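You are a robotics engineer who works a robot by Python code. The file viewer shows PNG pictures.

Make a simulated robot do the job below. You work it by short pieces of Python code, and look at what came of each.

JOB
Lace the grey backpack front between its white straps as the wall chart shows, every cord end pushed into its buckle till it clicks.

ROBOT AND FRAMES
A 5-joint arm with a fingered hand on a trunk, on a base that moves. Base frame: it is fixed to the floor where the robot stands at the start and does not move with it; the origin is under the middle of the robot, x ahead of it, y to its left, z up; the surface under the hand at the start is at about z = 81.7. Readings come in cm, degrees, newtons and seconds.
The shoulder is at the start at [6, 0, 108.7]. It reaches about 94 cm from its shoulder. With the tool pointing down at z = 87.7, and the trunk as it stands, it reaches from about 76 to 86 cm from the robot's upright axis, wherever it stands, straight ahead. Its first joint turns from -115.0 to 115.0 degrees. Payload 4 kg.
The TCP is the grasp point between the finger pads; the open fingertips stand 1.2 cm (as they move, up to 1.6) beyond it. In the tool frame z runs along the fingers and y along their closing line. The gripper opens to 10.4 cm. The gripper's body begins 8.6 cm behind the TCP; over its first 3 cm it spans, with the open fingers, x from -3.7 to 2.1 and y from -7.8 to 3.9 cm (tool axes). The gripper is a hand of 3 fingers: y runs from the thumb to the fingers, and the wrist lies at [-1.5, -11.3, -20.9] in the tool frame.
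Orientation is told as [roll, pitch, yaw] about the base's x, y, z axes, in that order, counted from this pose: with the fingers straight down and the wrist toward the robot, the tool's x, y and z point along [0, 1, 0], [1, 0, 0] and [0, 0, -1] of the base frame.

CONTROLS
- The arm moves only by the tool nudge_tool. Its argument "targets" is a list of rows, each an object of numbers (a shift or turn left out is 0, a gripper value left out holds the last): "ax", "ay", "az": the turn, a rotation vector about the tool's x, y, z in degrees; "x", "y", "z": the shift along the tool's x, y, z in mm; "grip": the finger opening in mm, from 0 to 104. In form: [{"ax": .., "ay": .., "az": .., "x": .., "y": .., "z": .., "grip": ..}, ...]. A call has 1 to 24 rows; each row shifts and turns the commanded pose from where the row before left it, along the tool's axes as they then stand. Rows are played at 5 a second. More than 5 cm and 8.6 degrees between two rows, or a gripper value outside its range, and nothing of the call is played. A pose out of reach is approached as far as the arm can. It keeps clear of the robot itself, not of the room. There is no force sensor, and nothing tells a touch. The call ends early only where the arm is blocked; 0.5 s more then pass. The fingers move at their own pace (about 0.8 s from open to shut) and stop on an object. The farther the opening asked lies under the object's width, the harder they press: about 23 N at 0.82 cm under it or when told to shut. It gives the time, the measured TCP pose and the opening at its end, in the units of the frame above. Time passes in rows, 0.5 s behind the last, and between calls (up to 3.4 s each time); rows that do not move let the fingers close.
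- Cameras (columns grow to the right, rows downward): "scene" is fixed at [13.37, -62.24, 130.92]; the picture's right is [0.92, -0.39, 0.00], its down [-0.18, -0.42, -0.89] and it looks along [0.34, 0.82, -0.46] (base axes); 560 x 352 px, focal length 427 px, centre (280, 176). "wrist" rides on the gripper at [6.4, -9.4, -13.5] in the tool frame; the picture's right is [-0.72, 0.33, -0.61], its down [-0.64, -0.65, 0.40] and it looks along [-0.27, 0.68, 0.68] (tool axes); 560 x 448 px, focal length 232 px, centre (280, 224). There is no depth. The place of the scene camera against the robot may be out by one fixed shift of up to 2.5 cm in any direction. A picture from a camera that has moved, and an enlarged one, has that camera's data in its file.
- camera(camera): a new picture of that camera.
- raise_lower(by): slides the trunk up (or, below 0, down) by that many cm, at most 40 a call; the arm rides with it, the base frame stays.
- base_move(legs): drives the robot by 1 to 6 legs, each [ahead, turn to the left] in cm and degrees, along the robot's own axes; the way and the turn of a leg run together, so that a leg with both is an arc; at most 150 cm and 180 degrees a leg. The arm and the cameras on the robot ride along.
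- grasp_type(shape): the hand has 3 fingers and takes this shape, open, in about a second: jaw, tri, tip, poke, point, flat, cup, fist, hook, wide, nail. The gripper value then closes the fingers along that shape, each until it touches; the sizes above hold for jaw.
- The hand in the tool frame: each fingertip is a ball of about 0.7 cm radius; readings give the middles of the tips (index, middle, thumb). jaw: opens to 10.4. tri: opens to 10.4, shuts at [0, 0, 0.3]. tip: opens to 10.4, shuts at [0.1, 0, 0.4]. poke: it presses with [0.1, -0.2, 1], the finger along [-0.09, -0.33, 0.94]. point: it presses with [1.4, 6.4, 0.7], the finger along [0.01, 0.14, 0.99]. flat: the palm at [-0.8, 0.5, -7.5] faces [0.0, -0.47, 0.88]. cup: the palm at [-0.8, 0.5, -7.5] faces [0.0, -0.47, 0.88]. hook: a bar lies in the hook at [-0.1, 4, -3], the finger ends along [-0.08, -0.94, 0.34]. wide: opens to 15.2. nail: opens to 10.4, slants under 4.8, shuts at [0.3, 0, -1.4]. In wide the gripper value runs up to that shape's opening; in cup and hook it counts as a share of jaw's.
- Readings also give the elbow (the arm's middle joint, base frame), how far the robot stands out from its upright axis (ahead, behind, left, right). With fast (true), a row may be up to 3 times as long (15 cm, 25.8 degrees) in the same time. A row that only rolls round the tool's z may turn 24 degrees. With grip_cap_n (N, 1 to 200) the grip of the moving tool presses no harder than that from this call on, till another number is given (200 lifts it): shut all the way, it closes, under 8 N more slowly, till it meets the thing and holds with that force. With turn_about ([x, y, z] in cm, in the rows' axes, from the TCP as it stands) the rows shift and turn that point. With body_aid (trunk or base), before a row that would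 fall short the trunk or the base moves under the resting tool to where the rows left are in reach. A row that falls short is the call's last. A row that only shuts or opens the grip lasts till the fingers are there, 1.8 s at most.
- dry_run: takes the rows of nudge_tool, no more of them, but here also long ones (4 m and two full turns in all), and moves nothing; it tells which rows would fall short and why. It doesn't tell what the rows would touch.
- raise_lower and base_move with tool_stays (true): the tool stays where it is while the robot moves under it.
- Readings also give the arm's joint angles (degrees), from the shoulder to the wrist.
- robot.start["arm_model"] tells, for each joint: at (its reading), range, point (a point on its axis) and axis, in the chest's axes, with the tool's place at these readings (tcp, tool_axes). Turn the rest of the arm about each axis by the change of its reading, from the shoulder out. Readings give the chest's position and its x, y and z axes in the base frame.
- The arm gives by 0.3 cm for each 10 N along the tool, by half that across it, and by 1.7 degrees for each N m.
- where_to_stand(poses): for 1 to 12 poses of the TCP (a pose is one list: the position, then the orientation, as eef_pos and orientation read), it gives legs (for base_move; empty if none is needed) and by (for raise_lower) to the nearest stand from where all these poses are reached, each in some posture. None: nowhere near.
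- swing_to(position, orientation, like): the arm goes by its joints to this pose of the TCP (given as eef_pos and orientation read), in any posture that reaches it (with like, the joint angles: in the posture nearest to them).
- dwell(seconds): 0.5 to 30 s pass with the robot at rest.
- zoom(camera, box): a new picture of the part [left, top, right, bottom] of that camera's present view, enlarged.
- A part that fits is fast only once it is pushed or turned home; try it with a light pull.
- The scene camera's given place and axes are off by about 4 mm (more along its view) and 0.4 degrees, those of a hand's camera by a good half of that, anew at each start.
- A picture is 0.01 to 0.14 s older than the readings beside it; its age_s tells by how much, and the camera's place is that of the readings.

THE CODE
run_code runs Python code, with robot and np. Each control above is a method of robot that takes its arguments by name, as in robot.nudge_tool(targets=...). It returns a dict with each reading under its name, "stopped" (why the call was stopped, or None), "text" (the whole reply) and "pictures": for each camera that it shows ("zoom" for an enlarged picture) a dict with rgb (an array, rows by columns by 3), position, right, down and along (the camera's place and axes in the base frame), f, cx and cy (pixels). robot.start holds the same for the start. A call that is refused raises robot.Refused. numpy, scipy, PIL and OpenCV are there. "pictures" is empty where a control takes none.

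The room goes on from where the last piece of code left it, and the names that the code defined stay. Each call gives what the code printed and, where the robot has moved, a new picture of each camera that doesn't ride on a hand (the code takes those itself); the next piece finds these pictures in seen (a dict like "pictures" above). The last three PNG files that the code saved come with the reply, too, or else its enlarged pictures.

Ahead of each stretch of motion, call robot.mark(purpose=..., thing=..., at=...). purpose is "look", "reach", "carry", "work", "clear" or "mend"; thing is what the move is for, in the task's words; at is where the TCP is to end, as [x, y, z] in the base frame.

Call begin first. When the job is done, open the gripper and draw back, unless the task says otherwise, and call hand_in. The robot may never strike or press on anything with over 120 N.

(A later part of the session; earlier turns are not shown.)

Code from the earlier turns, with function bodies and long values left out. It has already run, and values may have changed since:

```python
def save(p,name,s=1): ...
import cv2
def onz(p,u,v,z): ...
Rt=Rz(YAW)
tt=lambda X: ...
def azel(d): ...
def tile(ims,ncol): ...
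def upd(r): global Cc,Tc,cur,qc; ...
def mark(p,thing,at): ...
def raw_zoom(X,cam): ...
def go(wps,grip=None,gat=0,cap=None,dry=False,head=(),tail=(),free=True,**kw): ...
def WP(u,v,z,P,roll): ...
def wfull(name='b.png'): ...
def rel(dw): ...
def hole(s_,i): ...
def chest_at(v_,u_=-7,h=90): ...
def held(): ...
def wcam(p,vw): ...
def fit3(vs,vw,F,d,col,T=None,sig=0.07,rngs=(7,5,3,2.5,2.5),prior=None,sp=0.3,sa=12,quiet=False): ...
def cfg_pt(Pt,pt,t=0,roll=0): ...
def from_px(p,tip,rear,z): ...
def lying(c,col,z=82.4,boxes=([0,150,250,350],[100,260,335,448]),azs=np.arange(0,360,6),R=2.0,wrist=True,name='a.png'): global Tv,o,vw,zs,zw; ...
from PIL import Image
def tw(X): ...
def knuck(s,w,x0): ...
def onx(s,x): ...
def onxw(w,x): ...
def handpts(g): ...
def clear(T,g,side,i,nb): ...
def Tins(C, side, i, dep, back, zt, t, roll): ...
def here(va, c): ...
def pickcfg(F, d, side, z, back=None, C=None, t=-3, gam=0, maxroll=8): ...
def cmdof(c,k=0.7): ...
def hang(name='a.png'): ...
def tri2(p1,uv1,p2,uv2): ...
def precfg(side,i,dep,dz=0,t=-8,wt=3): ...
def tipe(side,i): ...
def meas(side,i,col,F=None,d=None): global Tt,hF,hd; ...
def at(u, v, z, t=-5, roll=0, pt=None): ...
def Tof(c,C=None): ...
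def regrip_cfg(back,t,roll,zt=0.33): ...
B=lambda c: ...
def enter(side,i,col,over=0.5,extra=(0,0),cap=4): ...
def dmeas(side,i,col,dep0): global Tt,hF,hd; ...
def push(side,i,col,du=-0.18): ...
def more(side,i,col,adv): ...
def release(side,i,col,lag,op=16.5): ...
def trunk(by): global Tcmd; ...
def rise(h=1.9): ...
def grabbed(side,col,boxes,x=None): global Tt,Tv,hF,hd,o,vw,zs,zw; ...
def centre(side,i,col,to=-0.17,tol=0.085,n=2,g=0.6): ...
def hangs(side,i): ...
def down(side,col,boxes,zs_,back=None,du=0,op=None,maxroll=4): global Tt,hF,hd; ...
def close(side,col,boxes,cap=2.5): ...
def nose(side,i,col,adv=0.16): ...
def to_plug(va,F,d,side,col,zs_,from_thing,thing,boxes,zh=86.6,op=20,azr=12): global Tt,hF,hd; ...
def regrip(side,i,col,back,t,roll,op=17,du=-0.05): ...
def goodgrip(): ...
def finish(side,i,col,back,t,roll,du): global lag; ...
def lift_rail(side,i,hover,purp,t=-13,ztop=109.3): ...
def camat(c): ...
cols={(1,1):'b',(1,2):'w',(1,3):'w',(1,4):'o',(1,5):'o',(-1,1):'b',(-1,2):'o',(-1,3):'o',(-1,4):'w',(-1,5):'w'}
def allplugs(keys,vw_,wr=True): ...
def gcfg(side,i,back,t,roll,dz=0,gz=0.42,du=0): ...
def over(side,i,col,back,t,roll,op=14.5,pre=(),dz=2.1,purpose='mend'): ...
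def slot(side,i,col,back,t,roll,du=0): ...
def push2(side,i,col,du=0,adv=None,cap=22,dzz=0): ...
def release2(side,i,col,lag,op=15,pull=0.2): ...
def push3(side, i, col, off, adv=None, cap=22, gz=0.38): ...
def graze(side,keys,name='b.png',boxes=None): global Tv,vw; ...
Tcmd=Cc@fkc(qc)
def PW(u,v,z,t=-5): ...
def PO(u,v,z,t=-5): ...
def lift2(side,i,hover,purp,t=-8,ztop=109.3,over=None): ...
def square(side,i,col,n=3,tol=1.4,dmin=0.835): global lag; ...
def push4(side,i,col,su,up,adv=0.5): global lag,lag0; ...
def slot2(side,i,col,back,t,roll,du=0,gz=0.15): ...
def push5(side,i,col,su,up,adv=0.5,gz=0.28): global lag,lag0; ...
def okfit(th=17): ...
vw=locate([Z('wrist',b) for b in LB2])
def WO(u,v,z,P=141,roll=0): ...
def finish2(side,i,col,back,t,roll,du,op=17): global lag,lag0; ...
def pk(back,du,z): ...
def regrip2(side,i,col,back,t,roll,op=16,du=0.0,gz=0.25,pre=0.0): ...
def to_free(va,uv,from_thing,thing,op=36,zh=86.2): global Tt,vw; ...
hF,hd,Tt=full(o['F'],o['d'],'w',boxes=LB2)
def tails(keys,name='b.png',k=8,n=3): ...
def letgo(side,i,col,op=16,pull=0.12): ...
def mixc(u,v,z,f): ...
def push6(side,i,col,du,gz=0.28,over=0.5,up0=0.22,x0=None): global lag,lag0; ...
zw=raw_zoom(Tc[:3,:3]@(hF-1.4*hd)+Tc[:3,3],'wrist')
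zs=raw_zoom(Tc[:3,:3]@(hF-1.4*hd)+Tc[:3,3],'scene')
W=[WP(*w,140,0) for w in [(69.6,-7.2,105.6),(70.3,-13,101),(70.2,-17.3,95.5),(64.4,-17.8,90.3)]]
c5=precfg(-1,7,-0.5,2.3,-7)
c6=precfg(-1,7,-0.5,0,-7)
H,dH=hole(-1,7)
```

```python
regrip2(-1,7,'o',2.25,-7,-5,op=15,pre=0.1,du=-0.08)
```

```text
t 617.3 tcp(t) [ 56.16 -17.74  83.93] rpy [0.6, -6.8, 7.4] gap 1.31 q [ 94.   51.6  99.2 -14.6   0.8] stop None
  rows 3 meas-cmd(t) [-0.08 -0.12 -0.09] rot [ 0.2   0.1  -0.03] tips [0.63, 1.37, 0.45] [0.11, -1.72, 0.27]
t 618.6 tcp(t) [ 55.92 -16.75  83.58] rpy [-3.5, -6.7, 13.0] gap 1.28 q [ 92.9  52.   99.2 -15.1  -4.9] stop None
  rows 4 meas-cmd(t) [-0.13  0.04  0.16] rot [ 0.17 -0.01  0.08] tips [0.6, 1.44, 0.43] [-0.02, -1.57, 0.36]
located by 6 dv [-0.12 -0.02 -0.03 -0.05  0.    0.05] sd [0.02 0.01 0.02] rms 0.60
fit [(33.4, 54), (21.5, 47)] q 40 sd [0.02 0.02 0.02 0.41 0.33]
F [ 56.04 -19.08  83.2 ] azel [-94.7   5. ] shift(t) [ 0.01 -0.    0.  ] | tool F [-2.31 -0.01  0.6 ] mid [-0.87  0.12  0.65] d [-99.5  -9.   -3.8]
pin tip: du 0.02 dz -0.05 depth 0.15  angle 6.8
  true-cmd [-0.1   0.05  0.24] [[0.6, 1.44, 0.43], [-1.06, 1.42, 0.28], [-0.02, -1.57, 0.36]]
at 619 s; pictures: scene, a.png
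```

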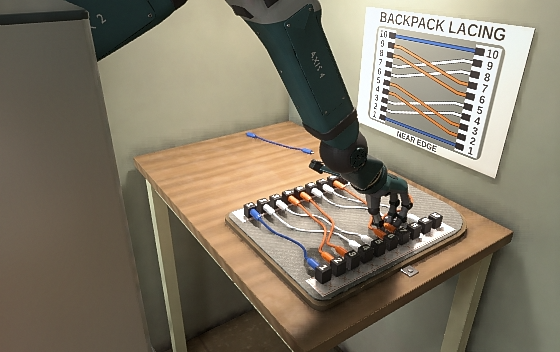

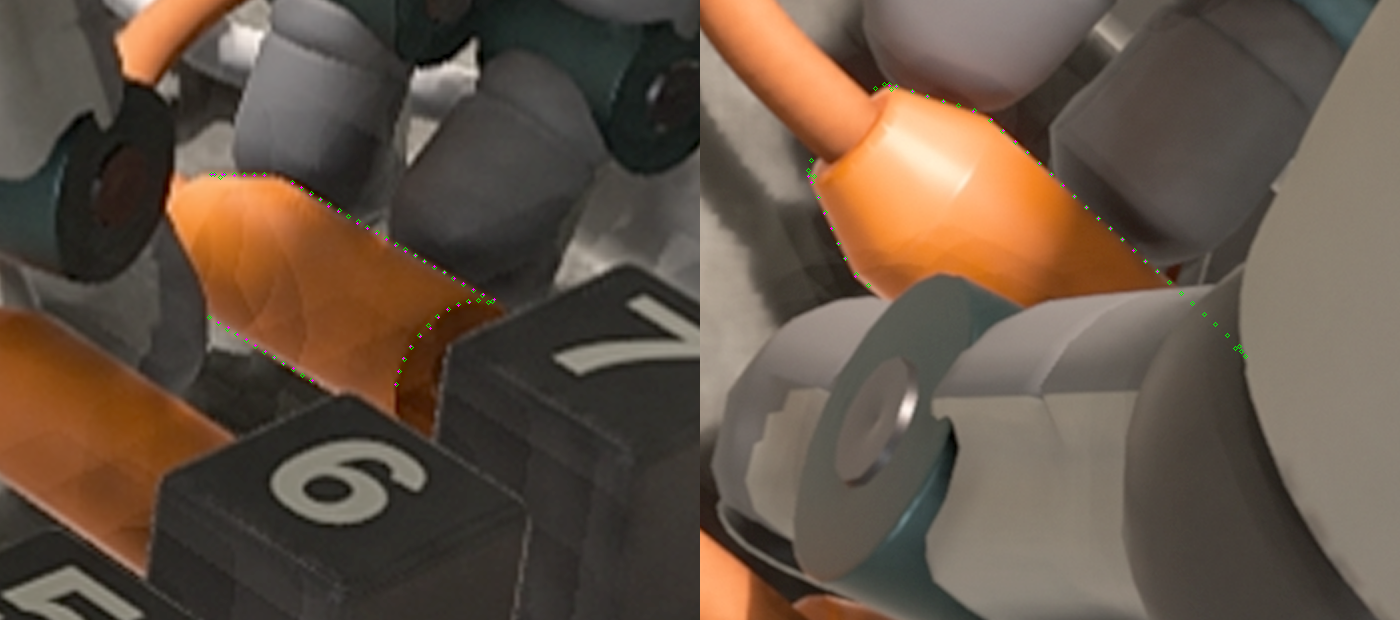

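```python
lag0=tt(Tt[:3,3]-Tcmd[:3,3]); lag0[2]=0.16
go([rel(Rt@[0.02,0,-0.22])],step=0.45,ease=False,free=False,cap=22,tail=[dict(grip=0)])
up=0.45; su=-0.2; adv=0.86-0.15+0.45
go([rel(Rt@[su*0.8,-0.25,up*0.8]),rel(Rt@[su,-0.55,up]),rel(Rt@[su,-adv,up])],step=0.28,ease=False,free=False,cap=22)
dep,d,lag=dmeas(-1,7,'o',0.8); print('lag',lag-lag0)
```

```text
t 619.9 tcp(t) [ 55.85 -16.69  83.29] rpy [-3.5, -6.8, 13.1] gap 0.36 q [ 92.8  52.5  99.1 -15.5  -4.9] stop None
  rows 2 meas-cmd(t) [-0.22  0.1   0.09] rot [ 0.06 -0.   -0.01] tips [0.73, 0.65, 0.39] [0.06, -1.29, 0.27]
t 621.6 tcp(t) [ 55.66 -17.1   83.55] rpy [-3.3, -6.8, 12.3] gap 0.21 q [ 93.5  51.8  99.9 -15.6  -4.6] stop None
  rows 6 meas-cmd(t) [-0.21  0.85 -0.1 ] rot [ 0.05  0.23 -0.27] tips [1.03, 0.79, 0.4] [0.19, -1.04, 0.32]
located by 5 dv [ 0.05  0.01 -0.02  0.02 -0.02 -0.1 ] sd [0.02 0.01 0.02] rms 0.50
fit [(13.3, 30), (6.5, 18)] q 13 sd [0.02 0.02 0.02 0.69 0.62]
F [ 55.88 -19.47  83.24] azel [-84.2   4.1] shift(t) [-0.02  0.   -0.02] | tool F [-2.33  0.14  0.48] mid [-0.89 -0.01  0.48] d [-99.5  10.1  -0.2]
pin tip: du 0.02 dz -0.02 depth 0.54  angle 7.1
  true-cmd [-0.18  0.83 -0.09] [[1.03, 0.79, 0.4], [-0.98, 1.14, 0.46], [0.19, -1.04, 0.32]]
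lag [-0.08  0.78 -0.25]
at 622 s; pictures: scene, a.png
```

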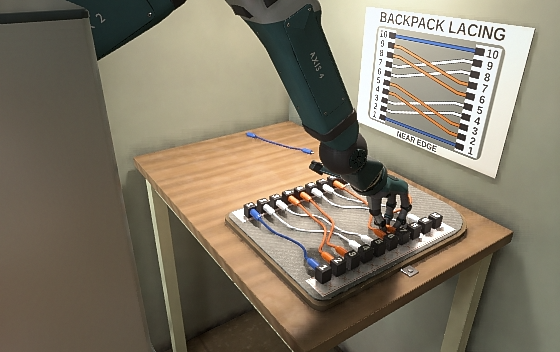

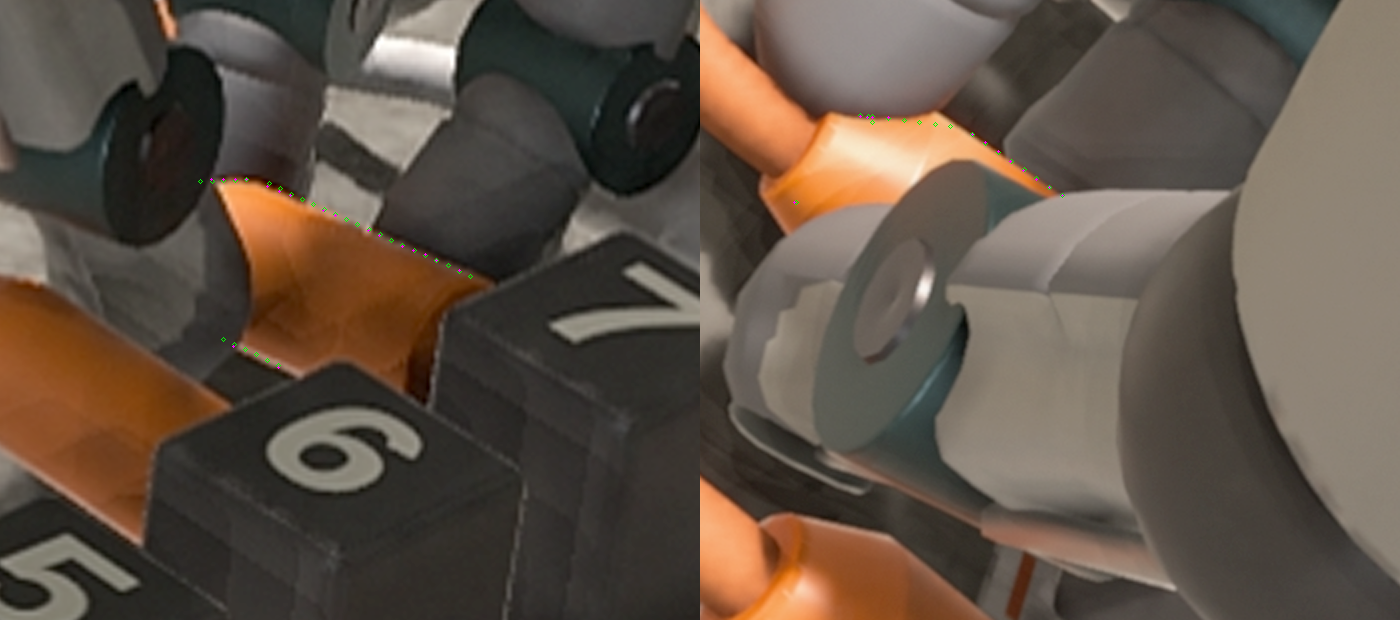

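```python
go([rel(Rt@[0.2,0.25,0.1]),rel(Rt@[0.38,0.2,0.2])],step=0.25,ease=False,free=False)
dep,d,lag=dmeas(-1,7,'o',0.6); print('lag',lag-lag0)
```

```text
t 622.5 tcp(t) [ 56.09 -17.29  83.79] rpy [-3.1, -6.5, 12.0] gap 0.17 q [ 93.4  51.8  98.9 -14.4  -4.4] stop None
  rows 3 meas-cmd(t) [-0.16  0.43 -0.06] rot [0.36 0.49 0.13] tips [0.98, 0.77, 0.42] [0.33, -1.03, 0.35]
located by 5 dv [ 0.1   0.07 -0.04  0.01 -0.04 -0.17] sd [0.02 0.01 0.02] rms 0.69
fit [(21.0, 35), (4.3, 12)] q 18 sd [0.02 0.02 0.02 0.7  0.48]
F [ 56.   -19.32  83.25] azel [-92.9   3.8] shift(t) [-0.    0.   -0.01] | tool F [-2.1  -0.12  0.66] mid [-0.65 -0.05  0.68] d [-99.9  -4.7  -1.8]
pin tip: du 0.01 dz -0.02 depth 0.40  angle 4.8
  true-cmd [-0.2   0.52 -0.05] [[0.98, 0.77, 0.42], [-1.17, 1.0, 0.4], [0.33, -1.03, 0.35]]
lag [-0.1   0.47 -0.21]
at 623 s; pictures: scene, a.png
```

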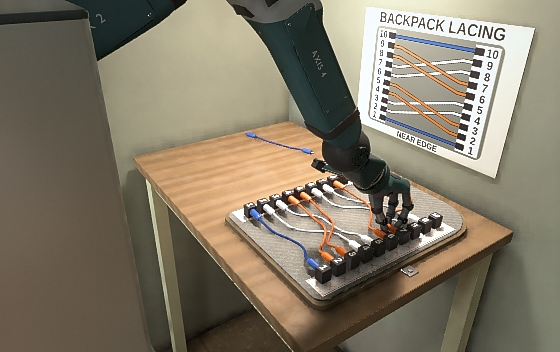

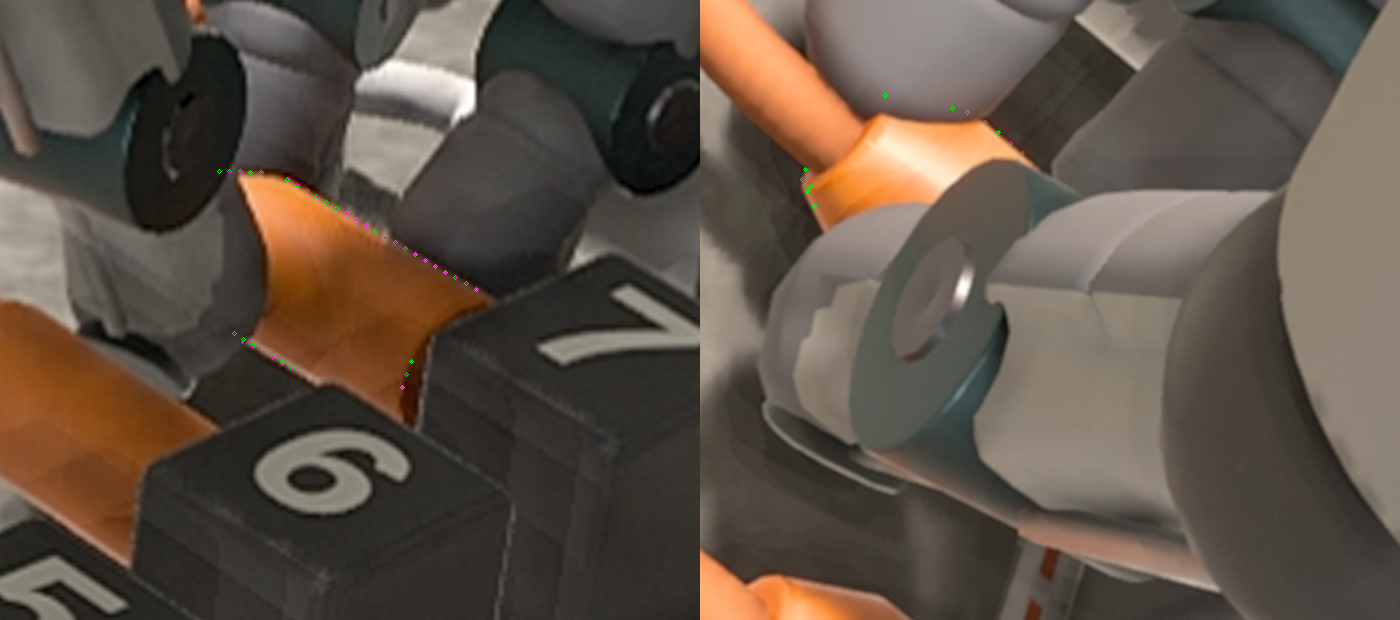

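```python
go([rel(Rt@[-0.1,0.42,-0.15])],step=0.5,ease=False,free=False,tail=[dict(grip=14)])
go([rel(Rt@[0,0.12,-0.38])],step=0.3,ease=False,free=False)
dep,d,lag=dmeas(-1,7,'o',0.4); print('lag',lag-lag0)
```

```text
t 623.9 tcp(t) [ 55.97 -17.48  83.64] rpy [-3.4, -7.0, 12.4] gap 1.49 q [ 93.4  51.8  99.3 -15.2  -4.9] stop None
  rows 2 meas-cmd(t) [-0.18 -0.16 -0.06] rot [-0.13  0.12  0.18] tips [0.66, 1.42, 0.37] [0.02, -1.56, 0.25]
t 624.8 tcp(t) [ 56.09 -17.27  83.46] rpy [-3.4, -7.1, 12.5] gap 1.36 q [ 93.3  52.3  99.  -15.5  -4.9] stop None
  rows 2 meas-cmd(t) [-0.07 -0.07  0.14] rot [-0.23  0.11  0.21] tips [0.66, 1.42, 0.37] [0.02, -1.56, 0.25]
located by 5 dv [-0.03  0.01  0.06 -0.01 -0.01  0.07] sd [0.02 0.01 0.02] rms 0.52
fit [(19.1, 38), (23.1, 41)] q 30 sd [0.02 0.02 0.02 0.48 0.46]
F [ 56.   -19.31  83.25] azel [-91.9   2.8] shift(t) [ 0. -0. -0.] | tool F [-2.13 -0.2   0.4 ] mid [-0.68 -0.14  0.4 ] d [-99.9  -3.9   0.6]
pin tip: du 0.02 dz -0.03 depth 0.39  angle 3.4
  true-cmd [-0.02  0.04  0.23] [[0.66, 1.42, 0.37], [-1.09, 1.35, 0.39], [0.02, -1.56, 0.25]]
lag [ 0.08 -0.01  0.07]
at 625 s; pictures: scene, a.png
```

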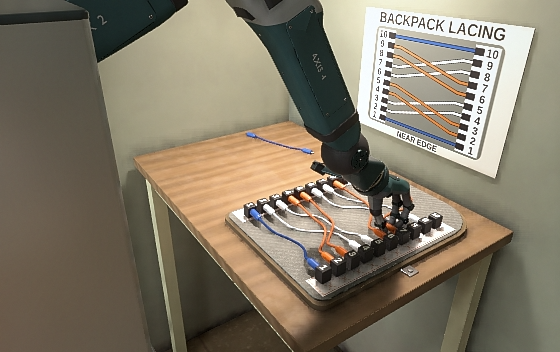

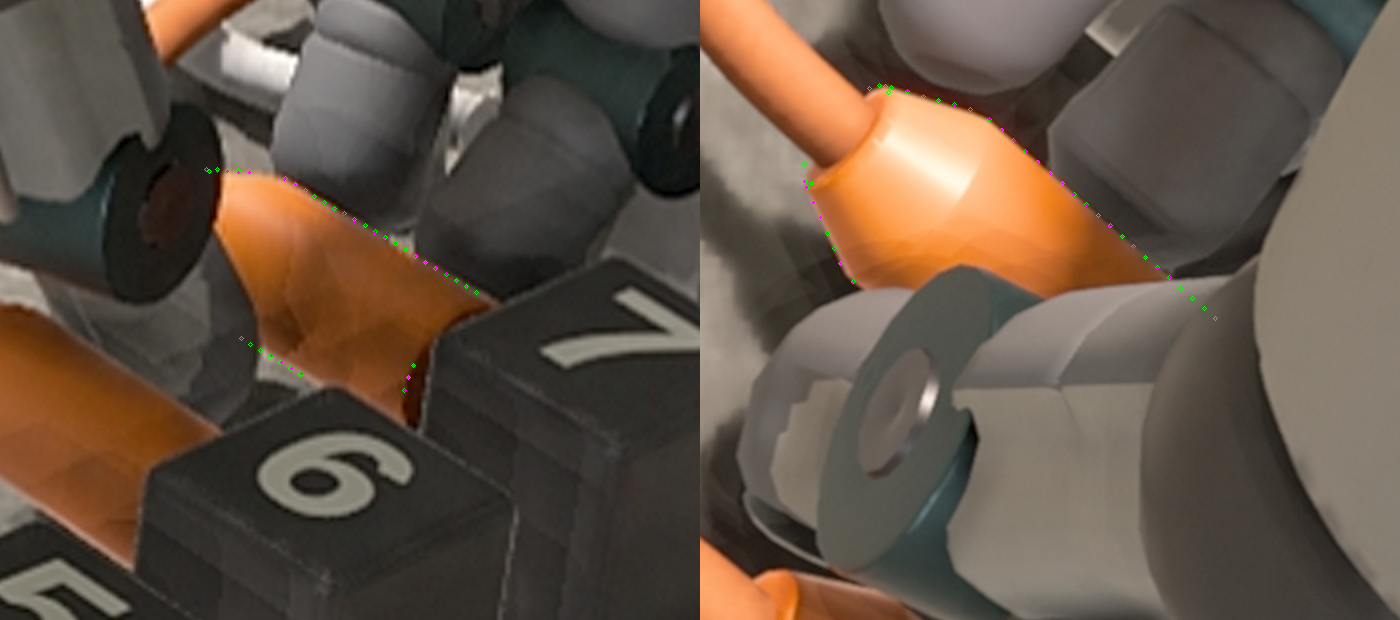

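```python
lag0=tt(Tt[:3,3]-Tcmd[:3,3]); lag0[2]=0.16; lag0[0]=-0.1
go([rel(Rt@[-0.05,0.05,-0.1])],step=0.45,ease=False,free=False,cap=22,tail=[dict(grip=0)])
go([rel(Rt@[0,-0.3,0.32]),rel(Rt@[-0.02,-0.6,0.42]),rel(Rt@[-0.02,-0.88,0.42])],step=0.3,ease=False,free=False,cap=22)
dep,d,lag=dmeas(-1,7,'o',0.8); print('lag',lag-lag0)
```

```text
t 625.9 tcp(t) [ 55.99 -17.16  83.3 ] rpy [-3.5, -7.1, 12.7] gap 0.37 q [ 93.2  52.4  99.2 -15.7  -4.9] stop None
  rows 2 meas-cmd(t) [-0.12 -0.01  0.08] rot [-0.24  0.02  0.05] tips [0.56, 1.02, 0.44] [-0.02, -1.21, 0.28]
t 627.1 tcp(t) [ 56.09 -17.36  83.53] rpy [-3.2, -6.9, 12.1] gap 0.38 q [ 93.6  52.1  99.1 -15.1  -4.6] stop None
  rows 4 meas-cmd(t) [ 0.    0.67 -0.11] rot [-0.05  0.35 -0.16] tips [0.63, 1.19, 0.43] [0.2, -0.96, 0.32]
located by 4 dv [-0.03  0.05 -0.16  0.02  0.04 -0.03] sd [0.02 0.01 0.02] rms 0.61
fit [(18.7, 35), (17.6, 30)] q 27 sd [0.02 0.02 0.02 0.63 0.54]
F [ 56.05 -19.33  83.35] azel [-96.5  -3.2] shift(t) [-0.    0.   -0.01] | tool F [-1.99 -0.1   0.38] mid [-0.56  0.08  0.24] d [-98.8 -12.4   9.6]
pin tip: du -0.00 dz -0.03 depth 0.40  angle 7.3
  true-cmd [ 0.03  0.71 -0.01] [[0.63, 1.19, 0.43], [-1.16, 1.13, 0.5], [0.2, -0.96, 0.32]]
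lag [ 0.13  0.67 -0.17]
at 627 s; pictures: scene, a.png
```

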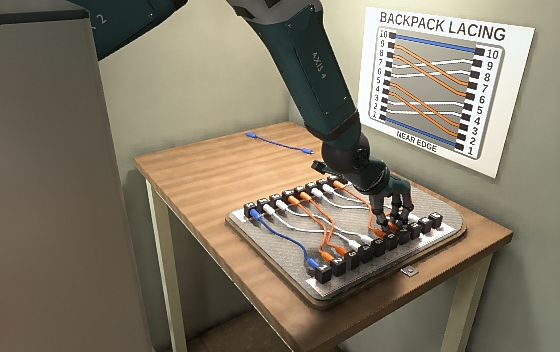

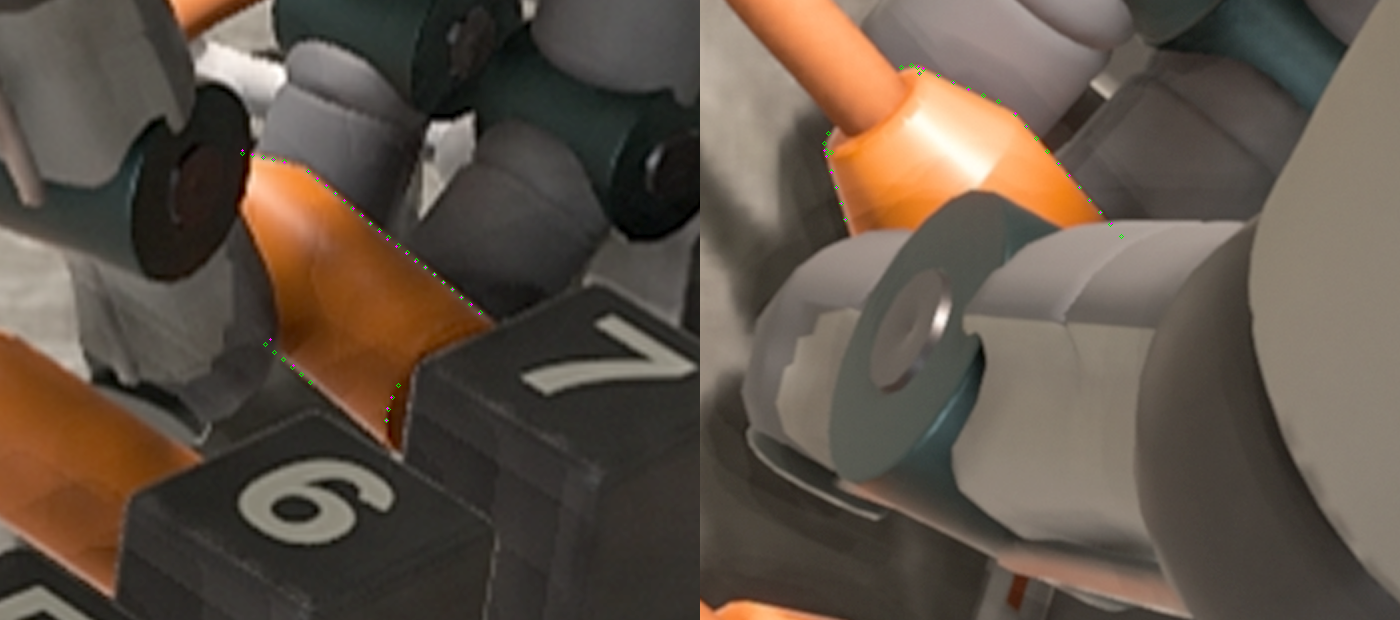

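```python
go([rel(Rt@[-0.2,0.15,-0.08]),rel(Rt@[-0.38,0.05,-0.14])],step=0.25,ease=False,free=False)
dep,d,lag=dmeas(-1,7,'o',0.75); print('lag',lag-lag0)
```

```text
t 627.8 tcp(t) [ 55.99 -17.47  83.58] rpy [-3.2, -7.0, 12.1] gap 0.37 q [ 93.6  51.9  99.6 -15.7  -4.6] stop None
  rows 2 meas-cmd(t) [0.29 0.48 0.08] rot [-0.16  0.45 -0.2 ] tips [0.4, 1.29, 0.43] [0.2, -0.96, 0.32]
located by 4 dv [ 0.05 -0.12 -0.08 -0.07  0.13  0.06] sd [0.02 0.01 0.02] rms 0.63
fit [(14.8, 36), (18.5, 32)] q 23 sd [0.02 0.02 0.02 0.75 0.66]
F [ 56.04 -19.32  83.36] azel [-94.9  -3.9] shift(t) [-0.    0.   -0.01] | tool F [-1.94  0.02  0.37] mid [-0.51  0.16  0.21] d [-98.9  -9.8  11.1]
pin tip: du 0.01 dz -0.03 depth 0.40  angle 6.3
  true-cmd [0.28 0.59 0.11] [[0.4, 1.29, 0.43], [-1.07, 1.19, 0.51], [0.2, -0.96, 0.32]]
lag [ 0.38  0.55 -0.05]
at 628 s; pictures: scene, a.png
```

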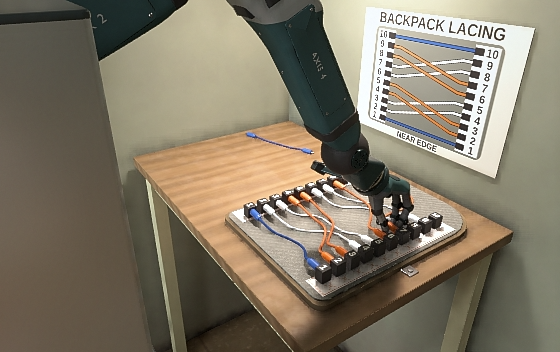

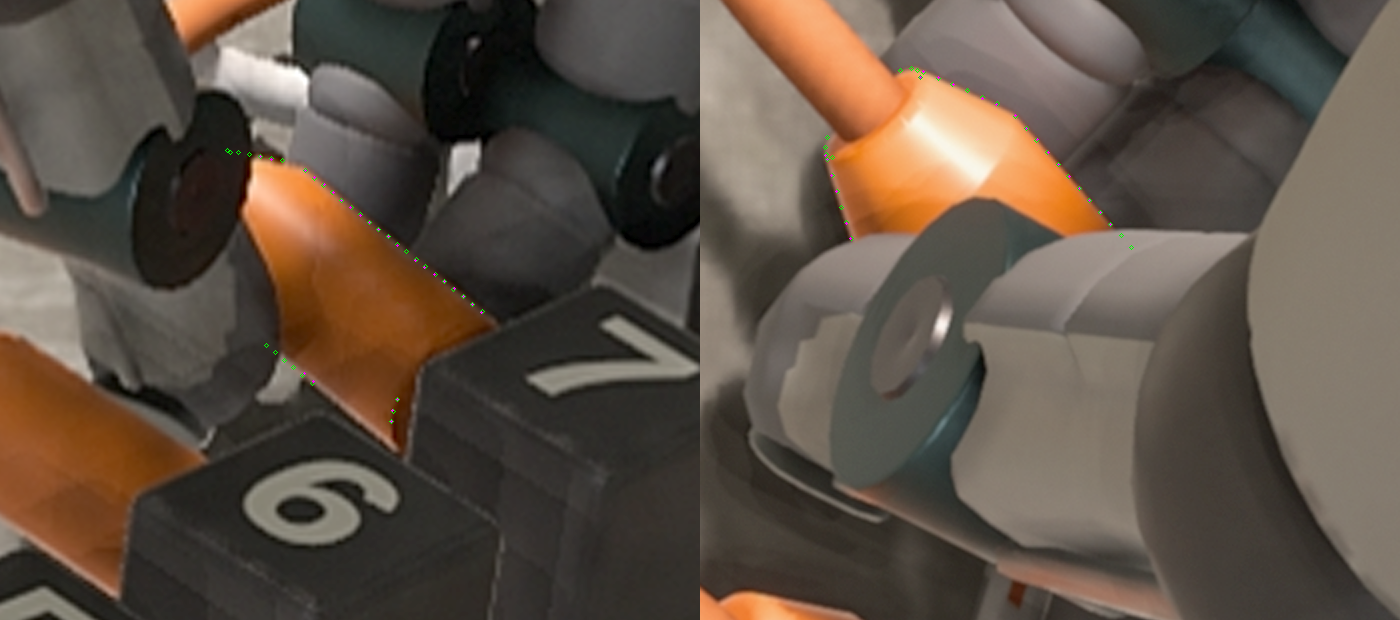

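```python
go([rel(Rt@[0,0.42,-0.16])],step=0.25,ease=False,free=False)
dep,d,lag=dmeas(-1,7,'o',0.45); print('lag',lag-lag0)
```

```text
t 628.5 tcp(t) [ 55.85 -17.33  83.58] rpy [-3.2, -7.2, 12.5] gap 0.4 q [ 93.3  51.9  99.9 -16.2  -4.7] stop None
  rows 2 meas-cmd(t) [0.14 0.21 0.24] rot [-0.36  0.43 -0.19] tips [0.32, 1.34, 0.47] [0.1, -0.9, 0.29]
located by 5 dv [ 0.01  0.05 -0.03  0.    0.01 -0.  ] sd [0.02 0.01 0.02] rms 0.48
fit [(19.6, 35), (17.5, 31)] q 27 sd [0.02 0.02 0.02 0.68 0.57]
F [ 56.01 -19.33  83.33] azel [-92.4  -1.8] shift(t) [-0.01  0.   -0.01] | tool F [-2.09  0.13  0.34] mid [-0.65  0.21  0.22] d [-99.5  -5.6   8.3]
pin tip: du 0.02 dz -0.02 depth 0.41  angle 3.0
  true-cmd [0.12 0.32 0.19] [[0.32, 1.34, 0.47], [-1.07, 1.19, 0.51], [0.1, -0.9, 0.29]]
lag [0.22 0.28 0.03]
at 628 s; pictures: scene, a.png
```

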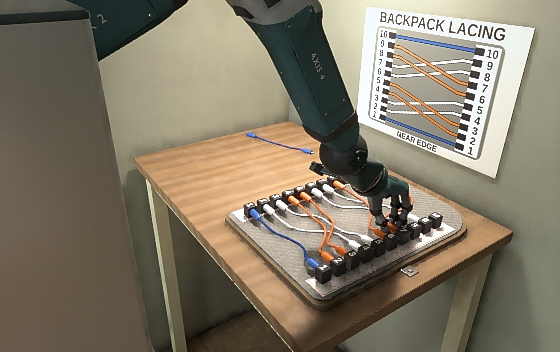

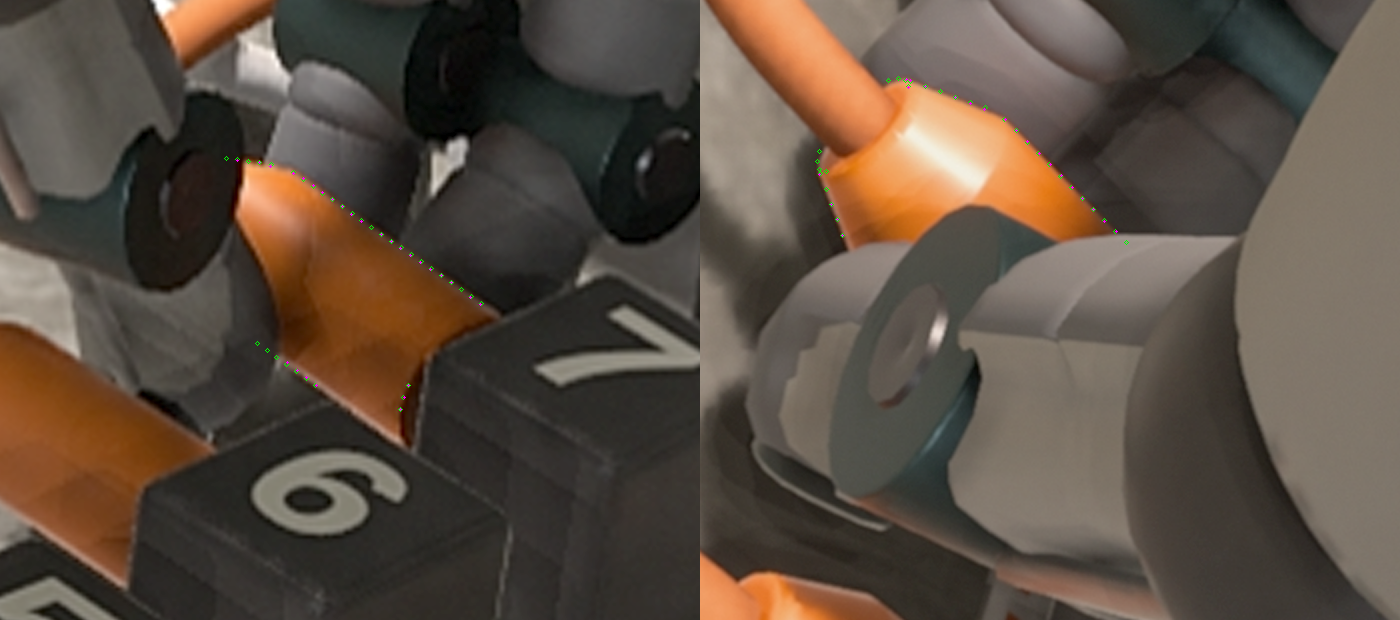

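```python
go([rel(Rt@[-0.14,0.0,-0.08]),rel(Rt@[-0.14,-0.3,-0.08]),rel(Rt@[-0.12,-0.55,-0.06])],step=0.3,ease=False,free=False)
dep,d,lag=dmeas(-1,7,'o',0.75); print('lag',lag-lag0)
```

```text
t 629.4 tcp(t) [ 55.68 -17.63  83.44] rpy [-3.4, -7.1, 12.1] gap 0.32 q [ 93.7  52.   99.9 -16.1  -4.8] stop None
  rows 3 meas-cmd(t) [0.1  0.49 0.16] rot [-0.25  0.1  -0.2 ] tips [0.1, 1.22, 0.36] [0.03, -0.92, 0.27]
located by 4 dv [-0.01  0.02 -0.02  0.02 -0.   -0.05] sd [0.02 0.01 0.02] rms 0.22
fit [(14.0, 25), (17.8, 32)] q 23 sd [0.02 0.02 0.02 0.75 0.68]
F [ 55.99 -19.62  83.33] azel [-91.7  -1.7] shift(t) [-0.   -0.   -0.01] | tool F [-2.13  0.15  0.34] mid [-0.68  0.2   0.22] d [-99.6  -3.8   8.3]
pin tip: du 0.01 dz -0.03 depth 0.70  angle 2.4
  true-cmd [0.22 0.65 0.24] [[0.1, 1.22, 0.36], [-1.07, 1.19, 0.51], [0.03, -0.92, 0.27]]
lag [0.32 0.61 0.08]
at 629 s; pictures: scene, a.png
```

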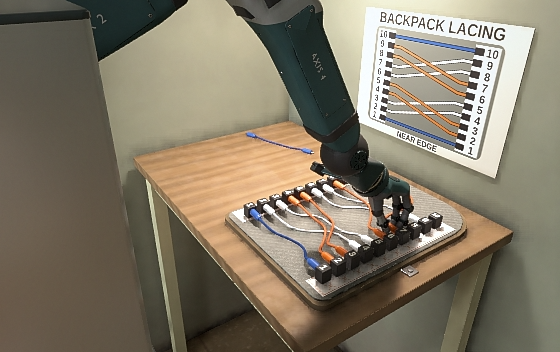

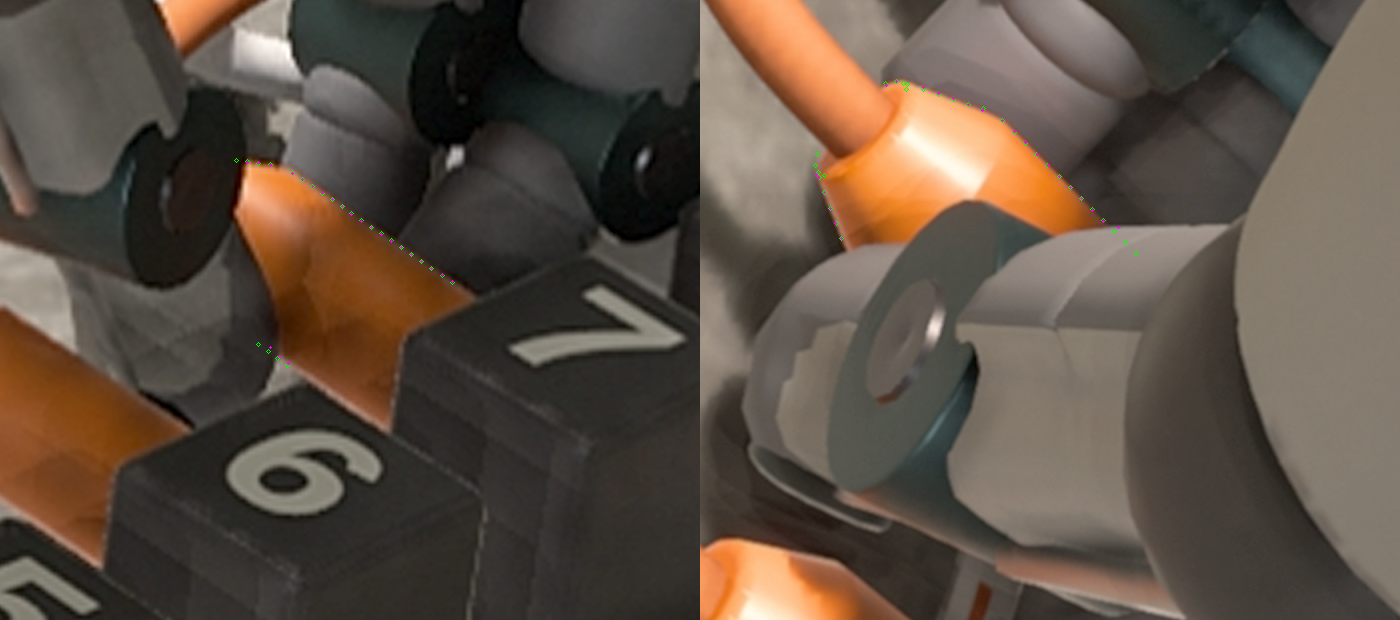

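```python
go([rel(Rt@[-0.09,-0.08,-0.09])],step=0.3,ease=False,free=False)
dep,d,lag=dmeas(-1,7,'o',0.83); print('lag',lag-lag0)
```

```text
t 629.9 tcp(t) [ 55.72 -17.71  83.37] rpy [-3.3, -7.3, 11.9] gap 0.32 q [ 93.8  52.  100.  -16.3  -4.7] stop None
  rows 1 meas-cmd(t) [0.22 0.49 0.18] rot [-0.44  0.21 -0.09] tips [0.1, 1.22, 0.36] [0.03, -0.92, 0.27]
located by 4 dv [ 0.04 -0.1  -0.02 -0.02  0.07 -0.04] sd [0.02 0.01 0.02] rms 0.44
fit [(13.2, 23), (17.4, 32)] q 22 sd [0.02 0.02 0.02 0.75 0.68]
F [ 55.99 -19.73  83.32] azel [-91.  -1.] shift(t) [-0.01  0.   -0.01] | tool F [-2.14  0.2   0.34] mid [-0.7   0.23  0.24] d [-99.7  -2.3   7.4]
pin tip: du 0.02 dz -0.03 depth 0.81  angle 1.4
  true-cmd [0.26 0.63 0.31] [[0.1, 1.22, 0.36], [-1.07, 1.19, 0.51], [0.03, -0.92, 0.27]]
lag [0.36 0.59 0.15]
at 630 s; pictures: scene, a.png
```

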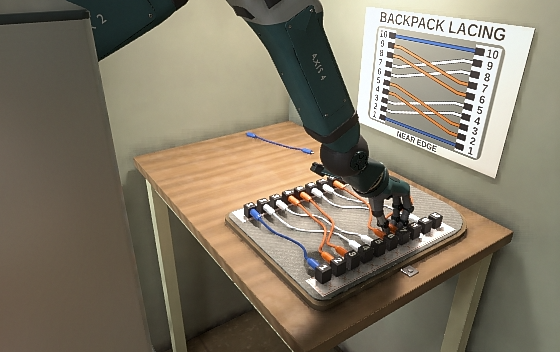

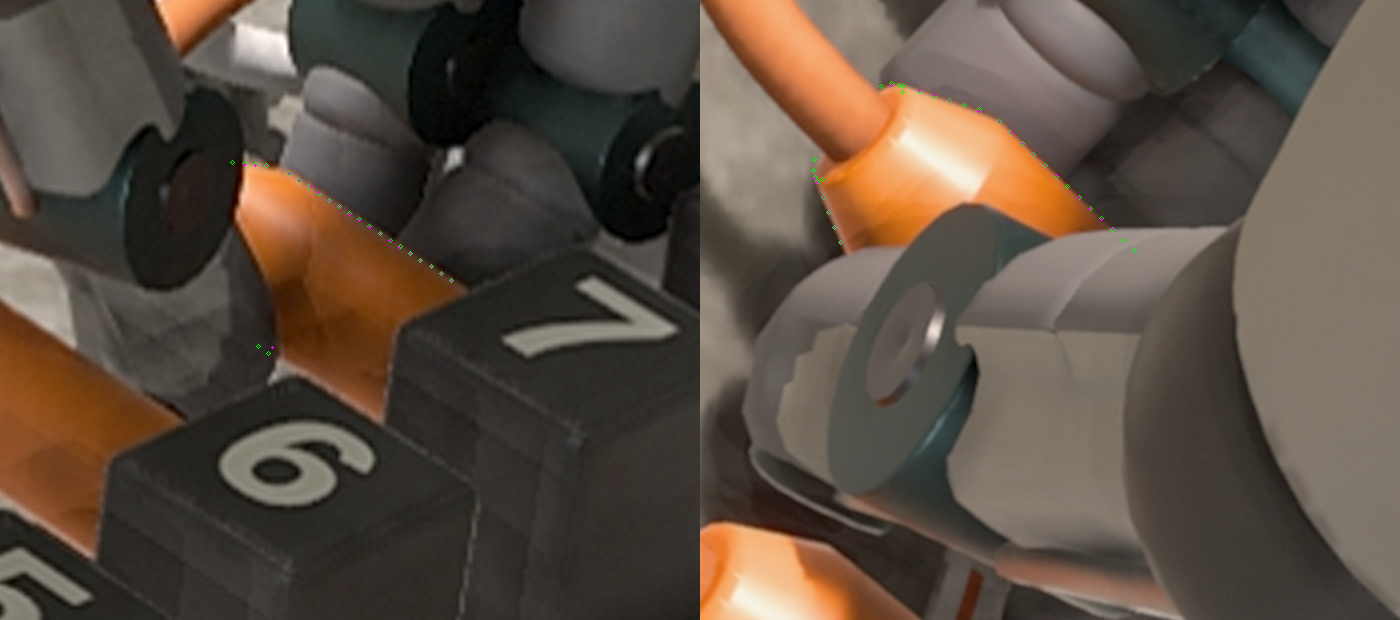

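```python
go([rel(Rt@[-0.02,-0.12,-0.04])],step=0.3,ease=False,free=False)
dep,d,lag=dmeas(-1,7,'o',0.85); print('lag',lag-lag0)
```

```text
t 630.4 tcp(t) [ 55.74 -17.73  83.44] rpy [-3.3, -7.3, 11.9] gap 0.32 q [ 93.8  51.9 100.2 -16.4  -4.7] stop None
  rows 1 meas-cmd(t) [0.26 0.59 0.29] rot [-0.45  0.23 -0.2 ] tips [0.1, 1.22, 0.36] [0.03, -0.92, 0.27]
located by 4 dv [ 0.04 -0.1  -0.03 -0.02  0.1  -0.01] sd [0.02 0.01 0.02] rms 0.47
fit [(12.4, 22), (18.9, 33)] q 23 sd [0.02 0.02 0.02 0.72 0.69]
F [ 55.97 -19.75  83.31] azel [-90.3  -0.7] shift(t) [-0.01 -0.   -0.01] | tool F [-2.12  0.24  0.34] mid [-0.67  0.26  0.24] d [-99.7  -0.9   7.1]
pin tip: du 0.01 dz -0.03 depth 0.83  angle 0.8
  true-cmd [0.22 0.71 0.34] [[0.1, 1.22, 0.36], [-1.05, 1.3, 0.53], [0.03, -0.92, 0.27]]
lag [0.32 0.66 0.18]
at 630 s; pictures: scene, a.png
```

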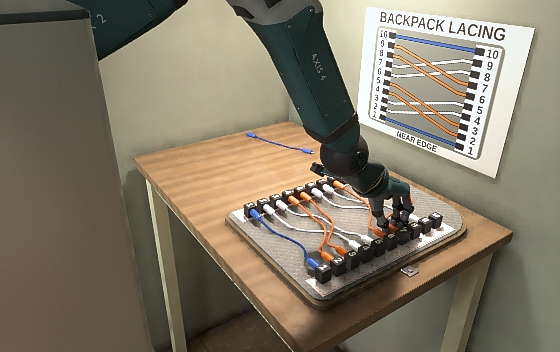

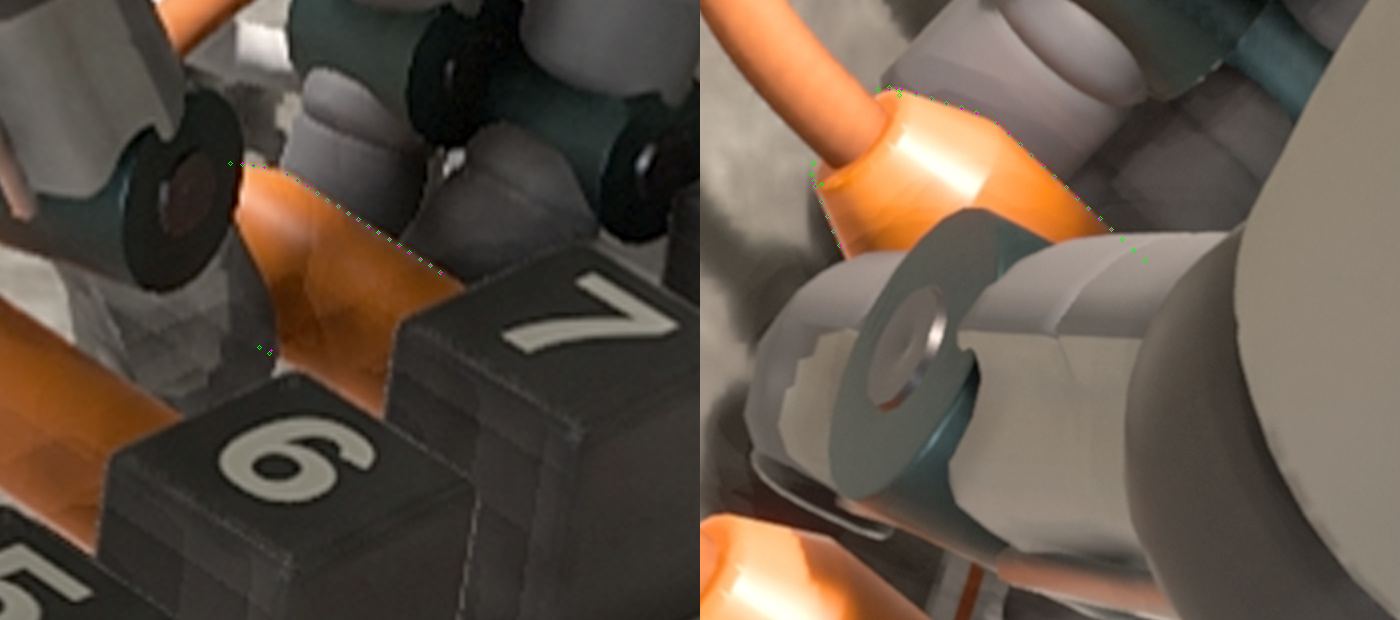

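```python
go([rel(Rt@[0.25,0.68,0.15])],step=0.5,ease=False,free=False,tail=[dict(grip=14,y=1.0),dict(y=1.0)])
dep,d,lag=dmeas(-1,7,'o',0.85); cols[(-1,7)]='o'
p=wfull()
```

```text
t 631.6 tcp(t) [ 55.71 -17.63  83.45] rpy [-3.2, -7.0, 12.0] gap 1.17 q [ 93.7  52.1  99.7 -16.   -4.7] stop None
  rows 4 meas-cmd(t) [-0.21 -0.01  0.13] rot [-0.13  0.32  0.27] tips [0.6, 1.56, 0.4] [0.01, -1.28, 0.32]
located by 4 dv [ 0.04 -0.09 -0.02 -0.02  0.09 -0.01] sd [0.02 0.01 0.02] rms 0.43
fit [(14.6, 29), (23.1, 40)] q 27 sd [0.02 0.02 0.02 0.65 0.62]
F [ 55.96 -19.76  83.3 ] azel [-89.8  -0.9] shift(t) [-0.01 -0.   -0.01] | tool F [-2.15  0.14  0.33] mid [-0.7   0.14  0.22] d [-99.7  -0.2   7.5]
pin tip: du 0.01 dz -0.04 depth 0.84  angle 0.9
  true-cmd [-0.14  0.03  0.16] [[0.6, 1.56, 0.4], [-1.23, 1.37, 0.48], [0.01, -1.28, 0.32]]
at 632 s; pictures: scene, a.png, b.png
```

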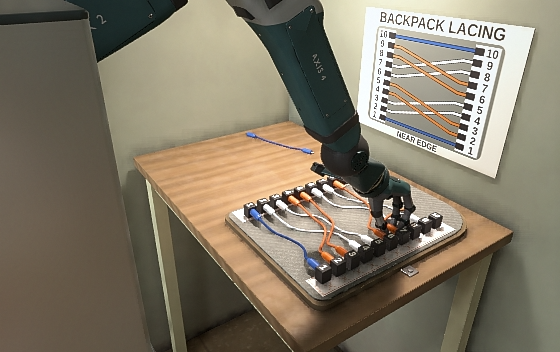

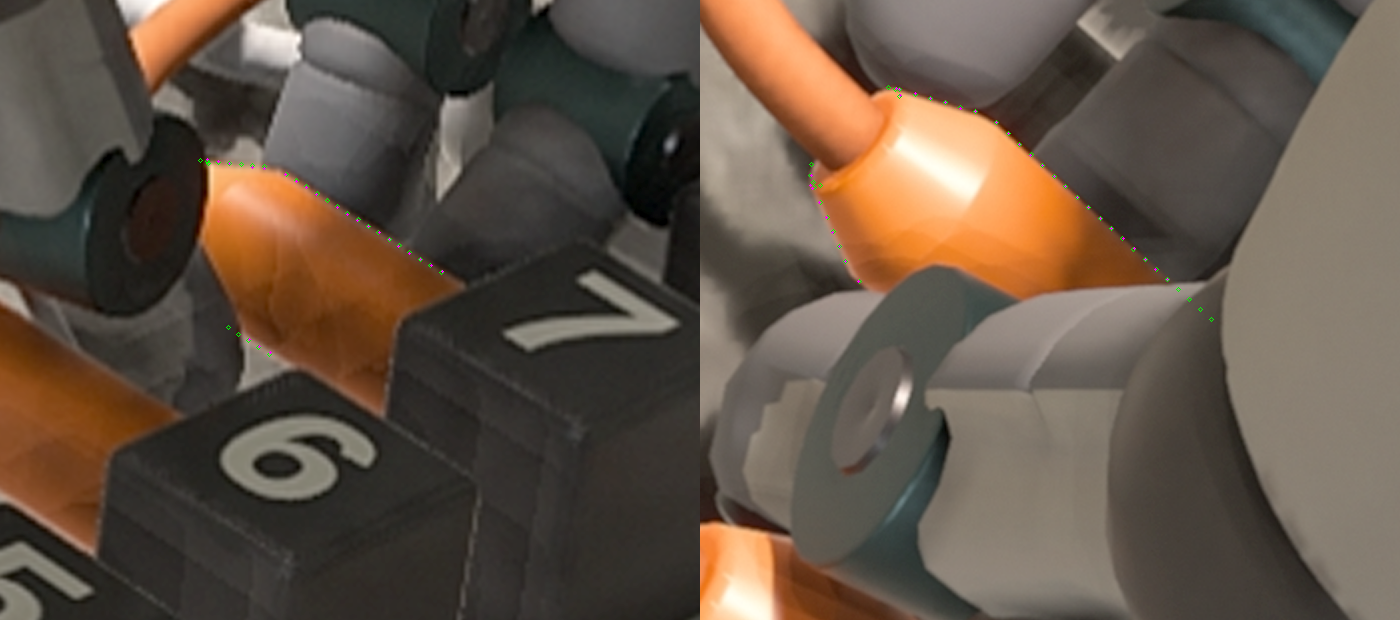

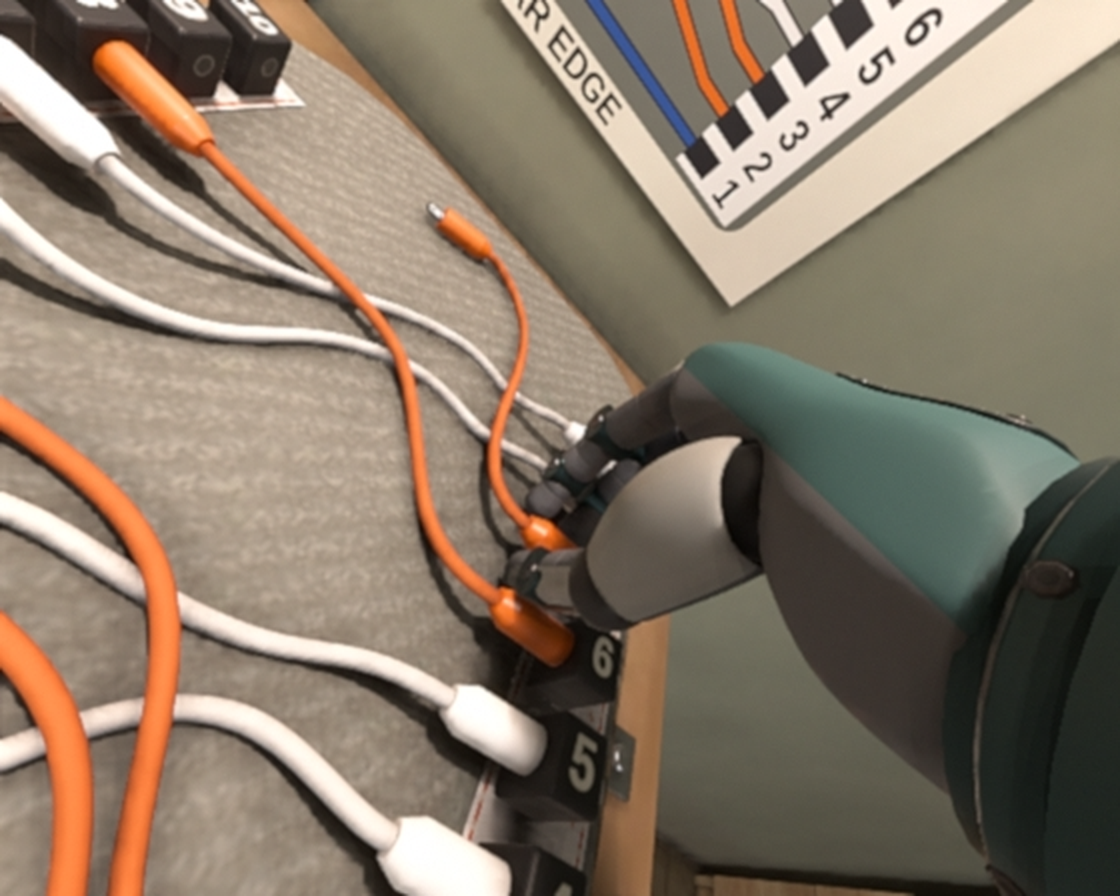

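```python
z=robot.zoom(camera='wrist',box=[186,80,276,152])['pictures']['zoom']; save(z,'b.png',1.5)
p=wcam(z,vw)
pw=wcam(robot.camera(camera='wrist')['pictures']['wrist'],vw)
Ff=onz(pw,443/2-0.25,219/2-0.25,82.4); Ft=onz(pw,490/2-0.25,254/2-0.25,82.4); d=(Ff-Ft)/np.linalg.norm(Ff-Ft); print(tt(Ff),tt(Ft),azel(tt(d)),np.linalg.norm(Ff-Ft))
oo=fit3([],[p],Ff,d,'o',T=Tt,sig=0.015,prior=lambda F,d,s:[d[2]/0.03,(F[2]-82.4)/0.03],quiet=True); print(tt(oo['F']),azel(tt(oo['d'])))
Ff,df=oo['F'].copy(),oo['d'].copy()
for v in (-36,-32,-28,-24,-21,-16,-12,-8): 
    print(v,end=' '); pickcfg(Ff,df,1,82.96,C=chest_at(v),maxroll=8)
```

```text
[69.4  -5.58 82.4 ] [70.69 -8.39 82.4 ] (np.float64(114.67869471114896), np.float64(0.0)) 3.0864201967378593
[69.44 -5.53 82.42] (np.float64(110.06635021782714), np.float64(-0.29432923333552574))
-36 pick roll 0 in-hand yaw -4.3 err 0.00
-32 pick roll -2 in-hand yaw -5.4 err 0.00
-28 pick roll -6 in-hand yaw -4.8 err 0.00
-24 pick roll -8 in-hand yaw -6.0 err 0.00
-21 pick roll -8 in-hand yaw -8.2 err 0.00
-16 pick roll -8 in-hand yaw -11.9 err 0.00
-12 pick roll -8 in-hand yaw -14.9 err 0.00
-8 pick roll -8 in-hand yaw -17.9 err 0.00
at 632 s; pictures: b.png
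```

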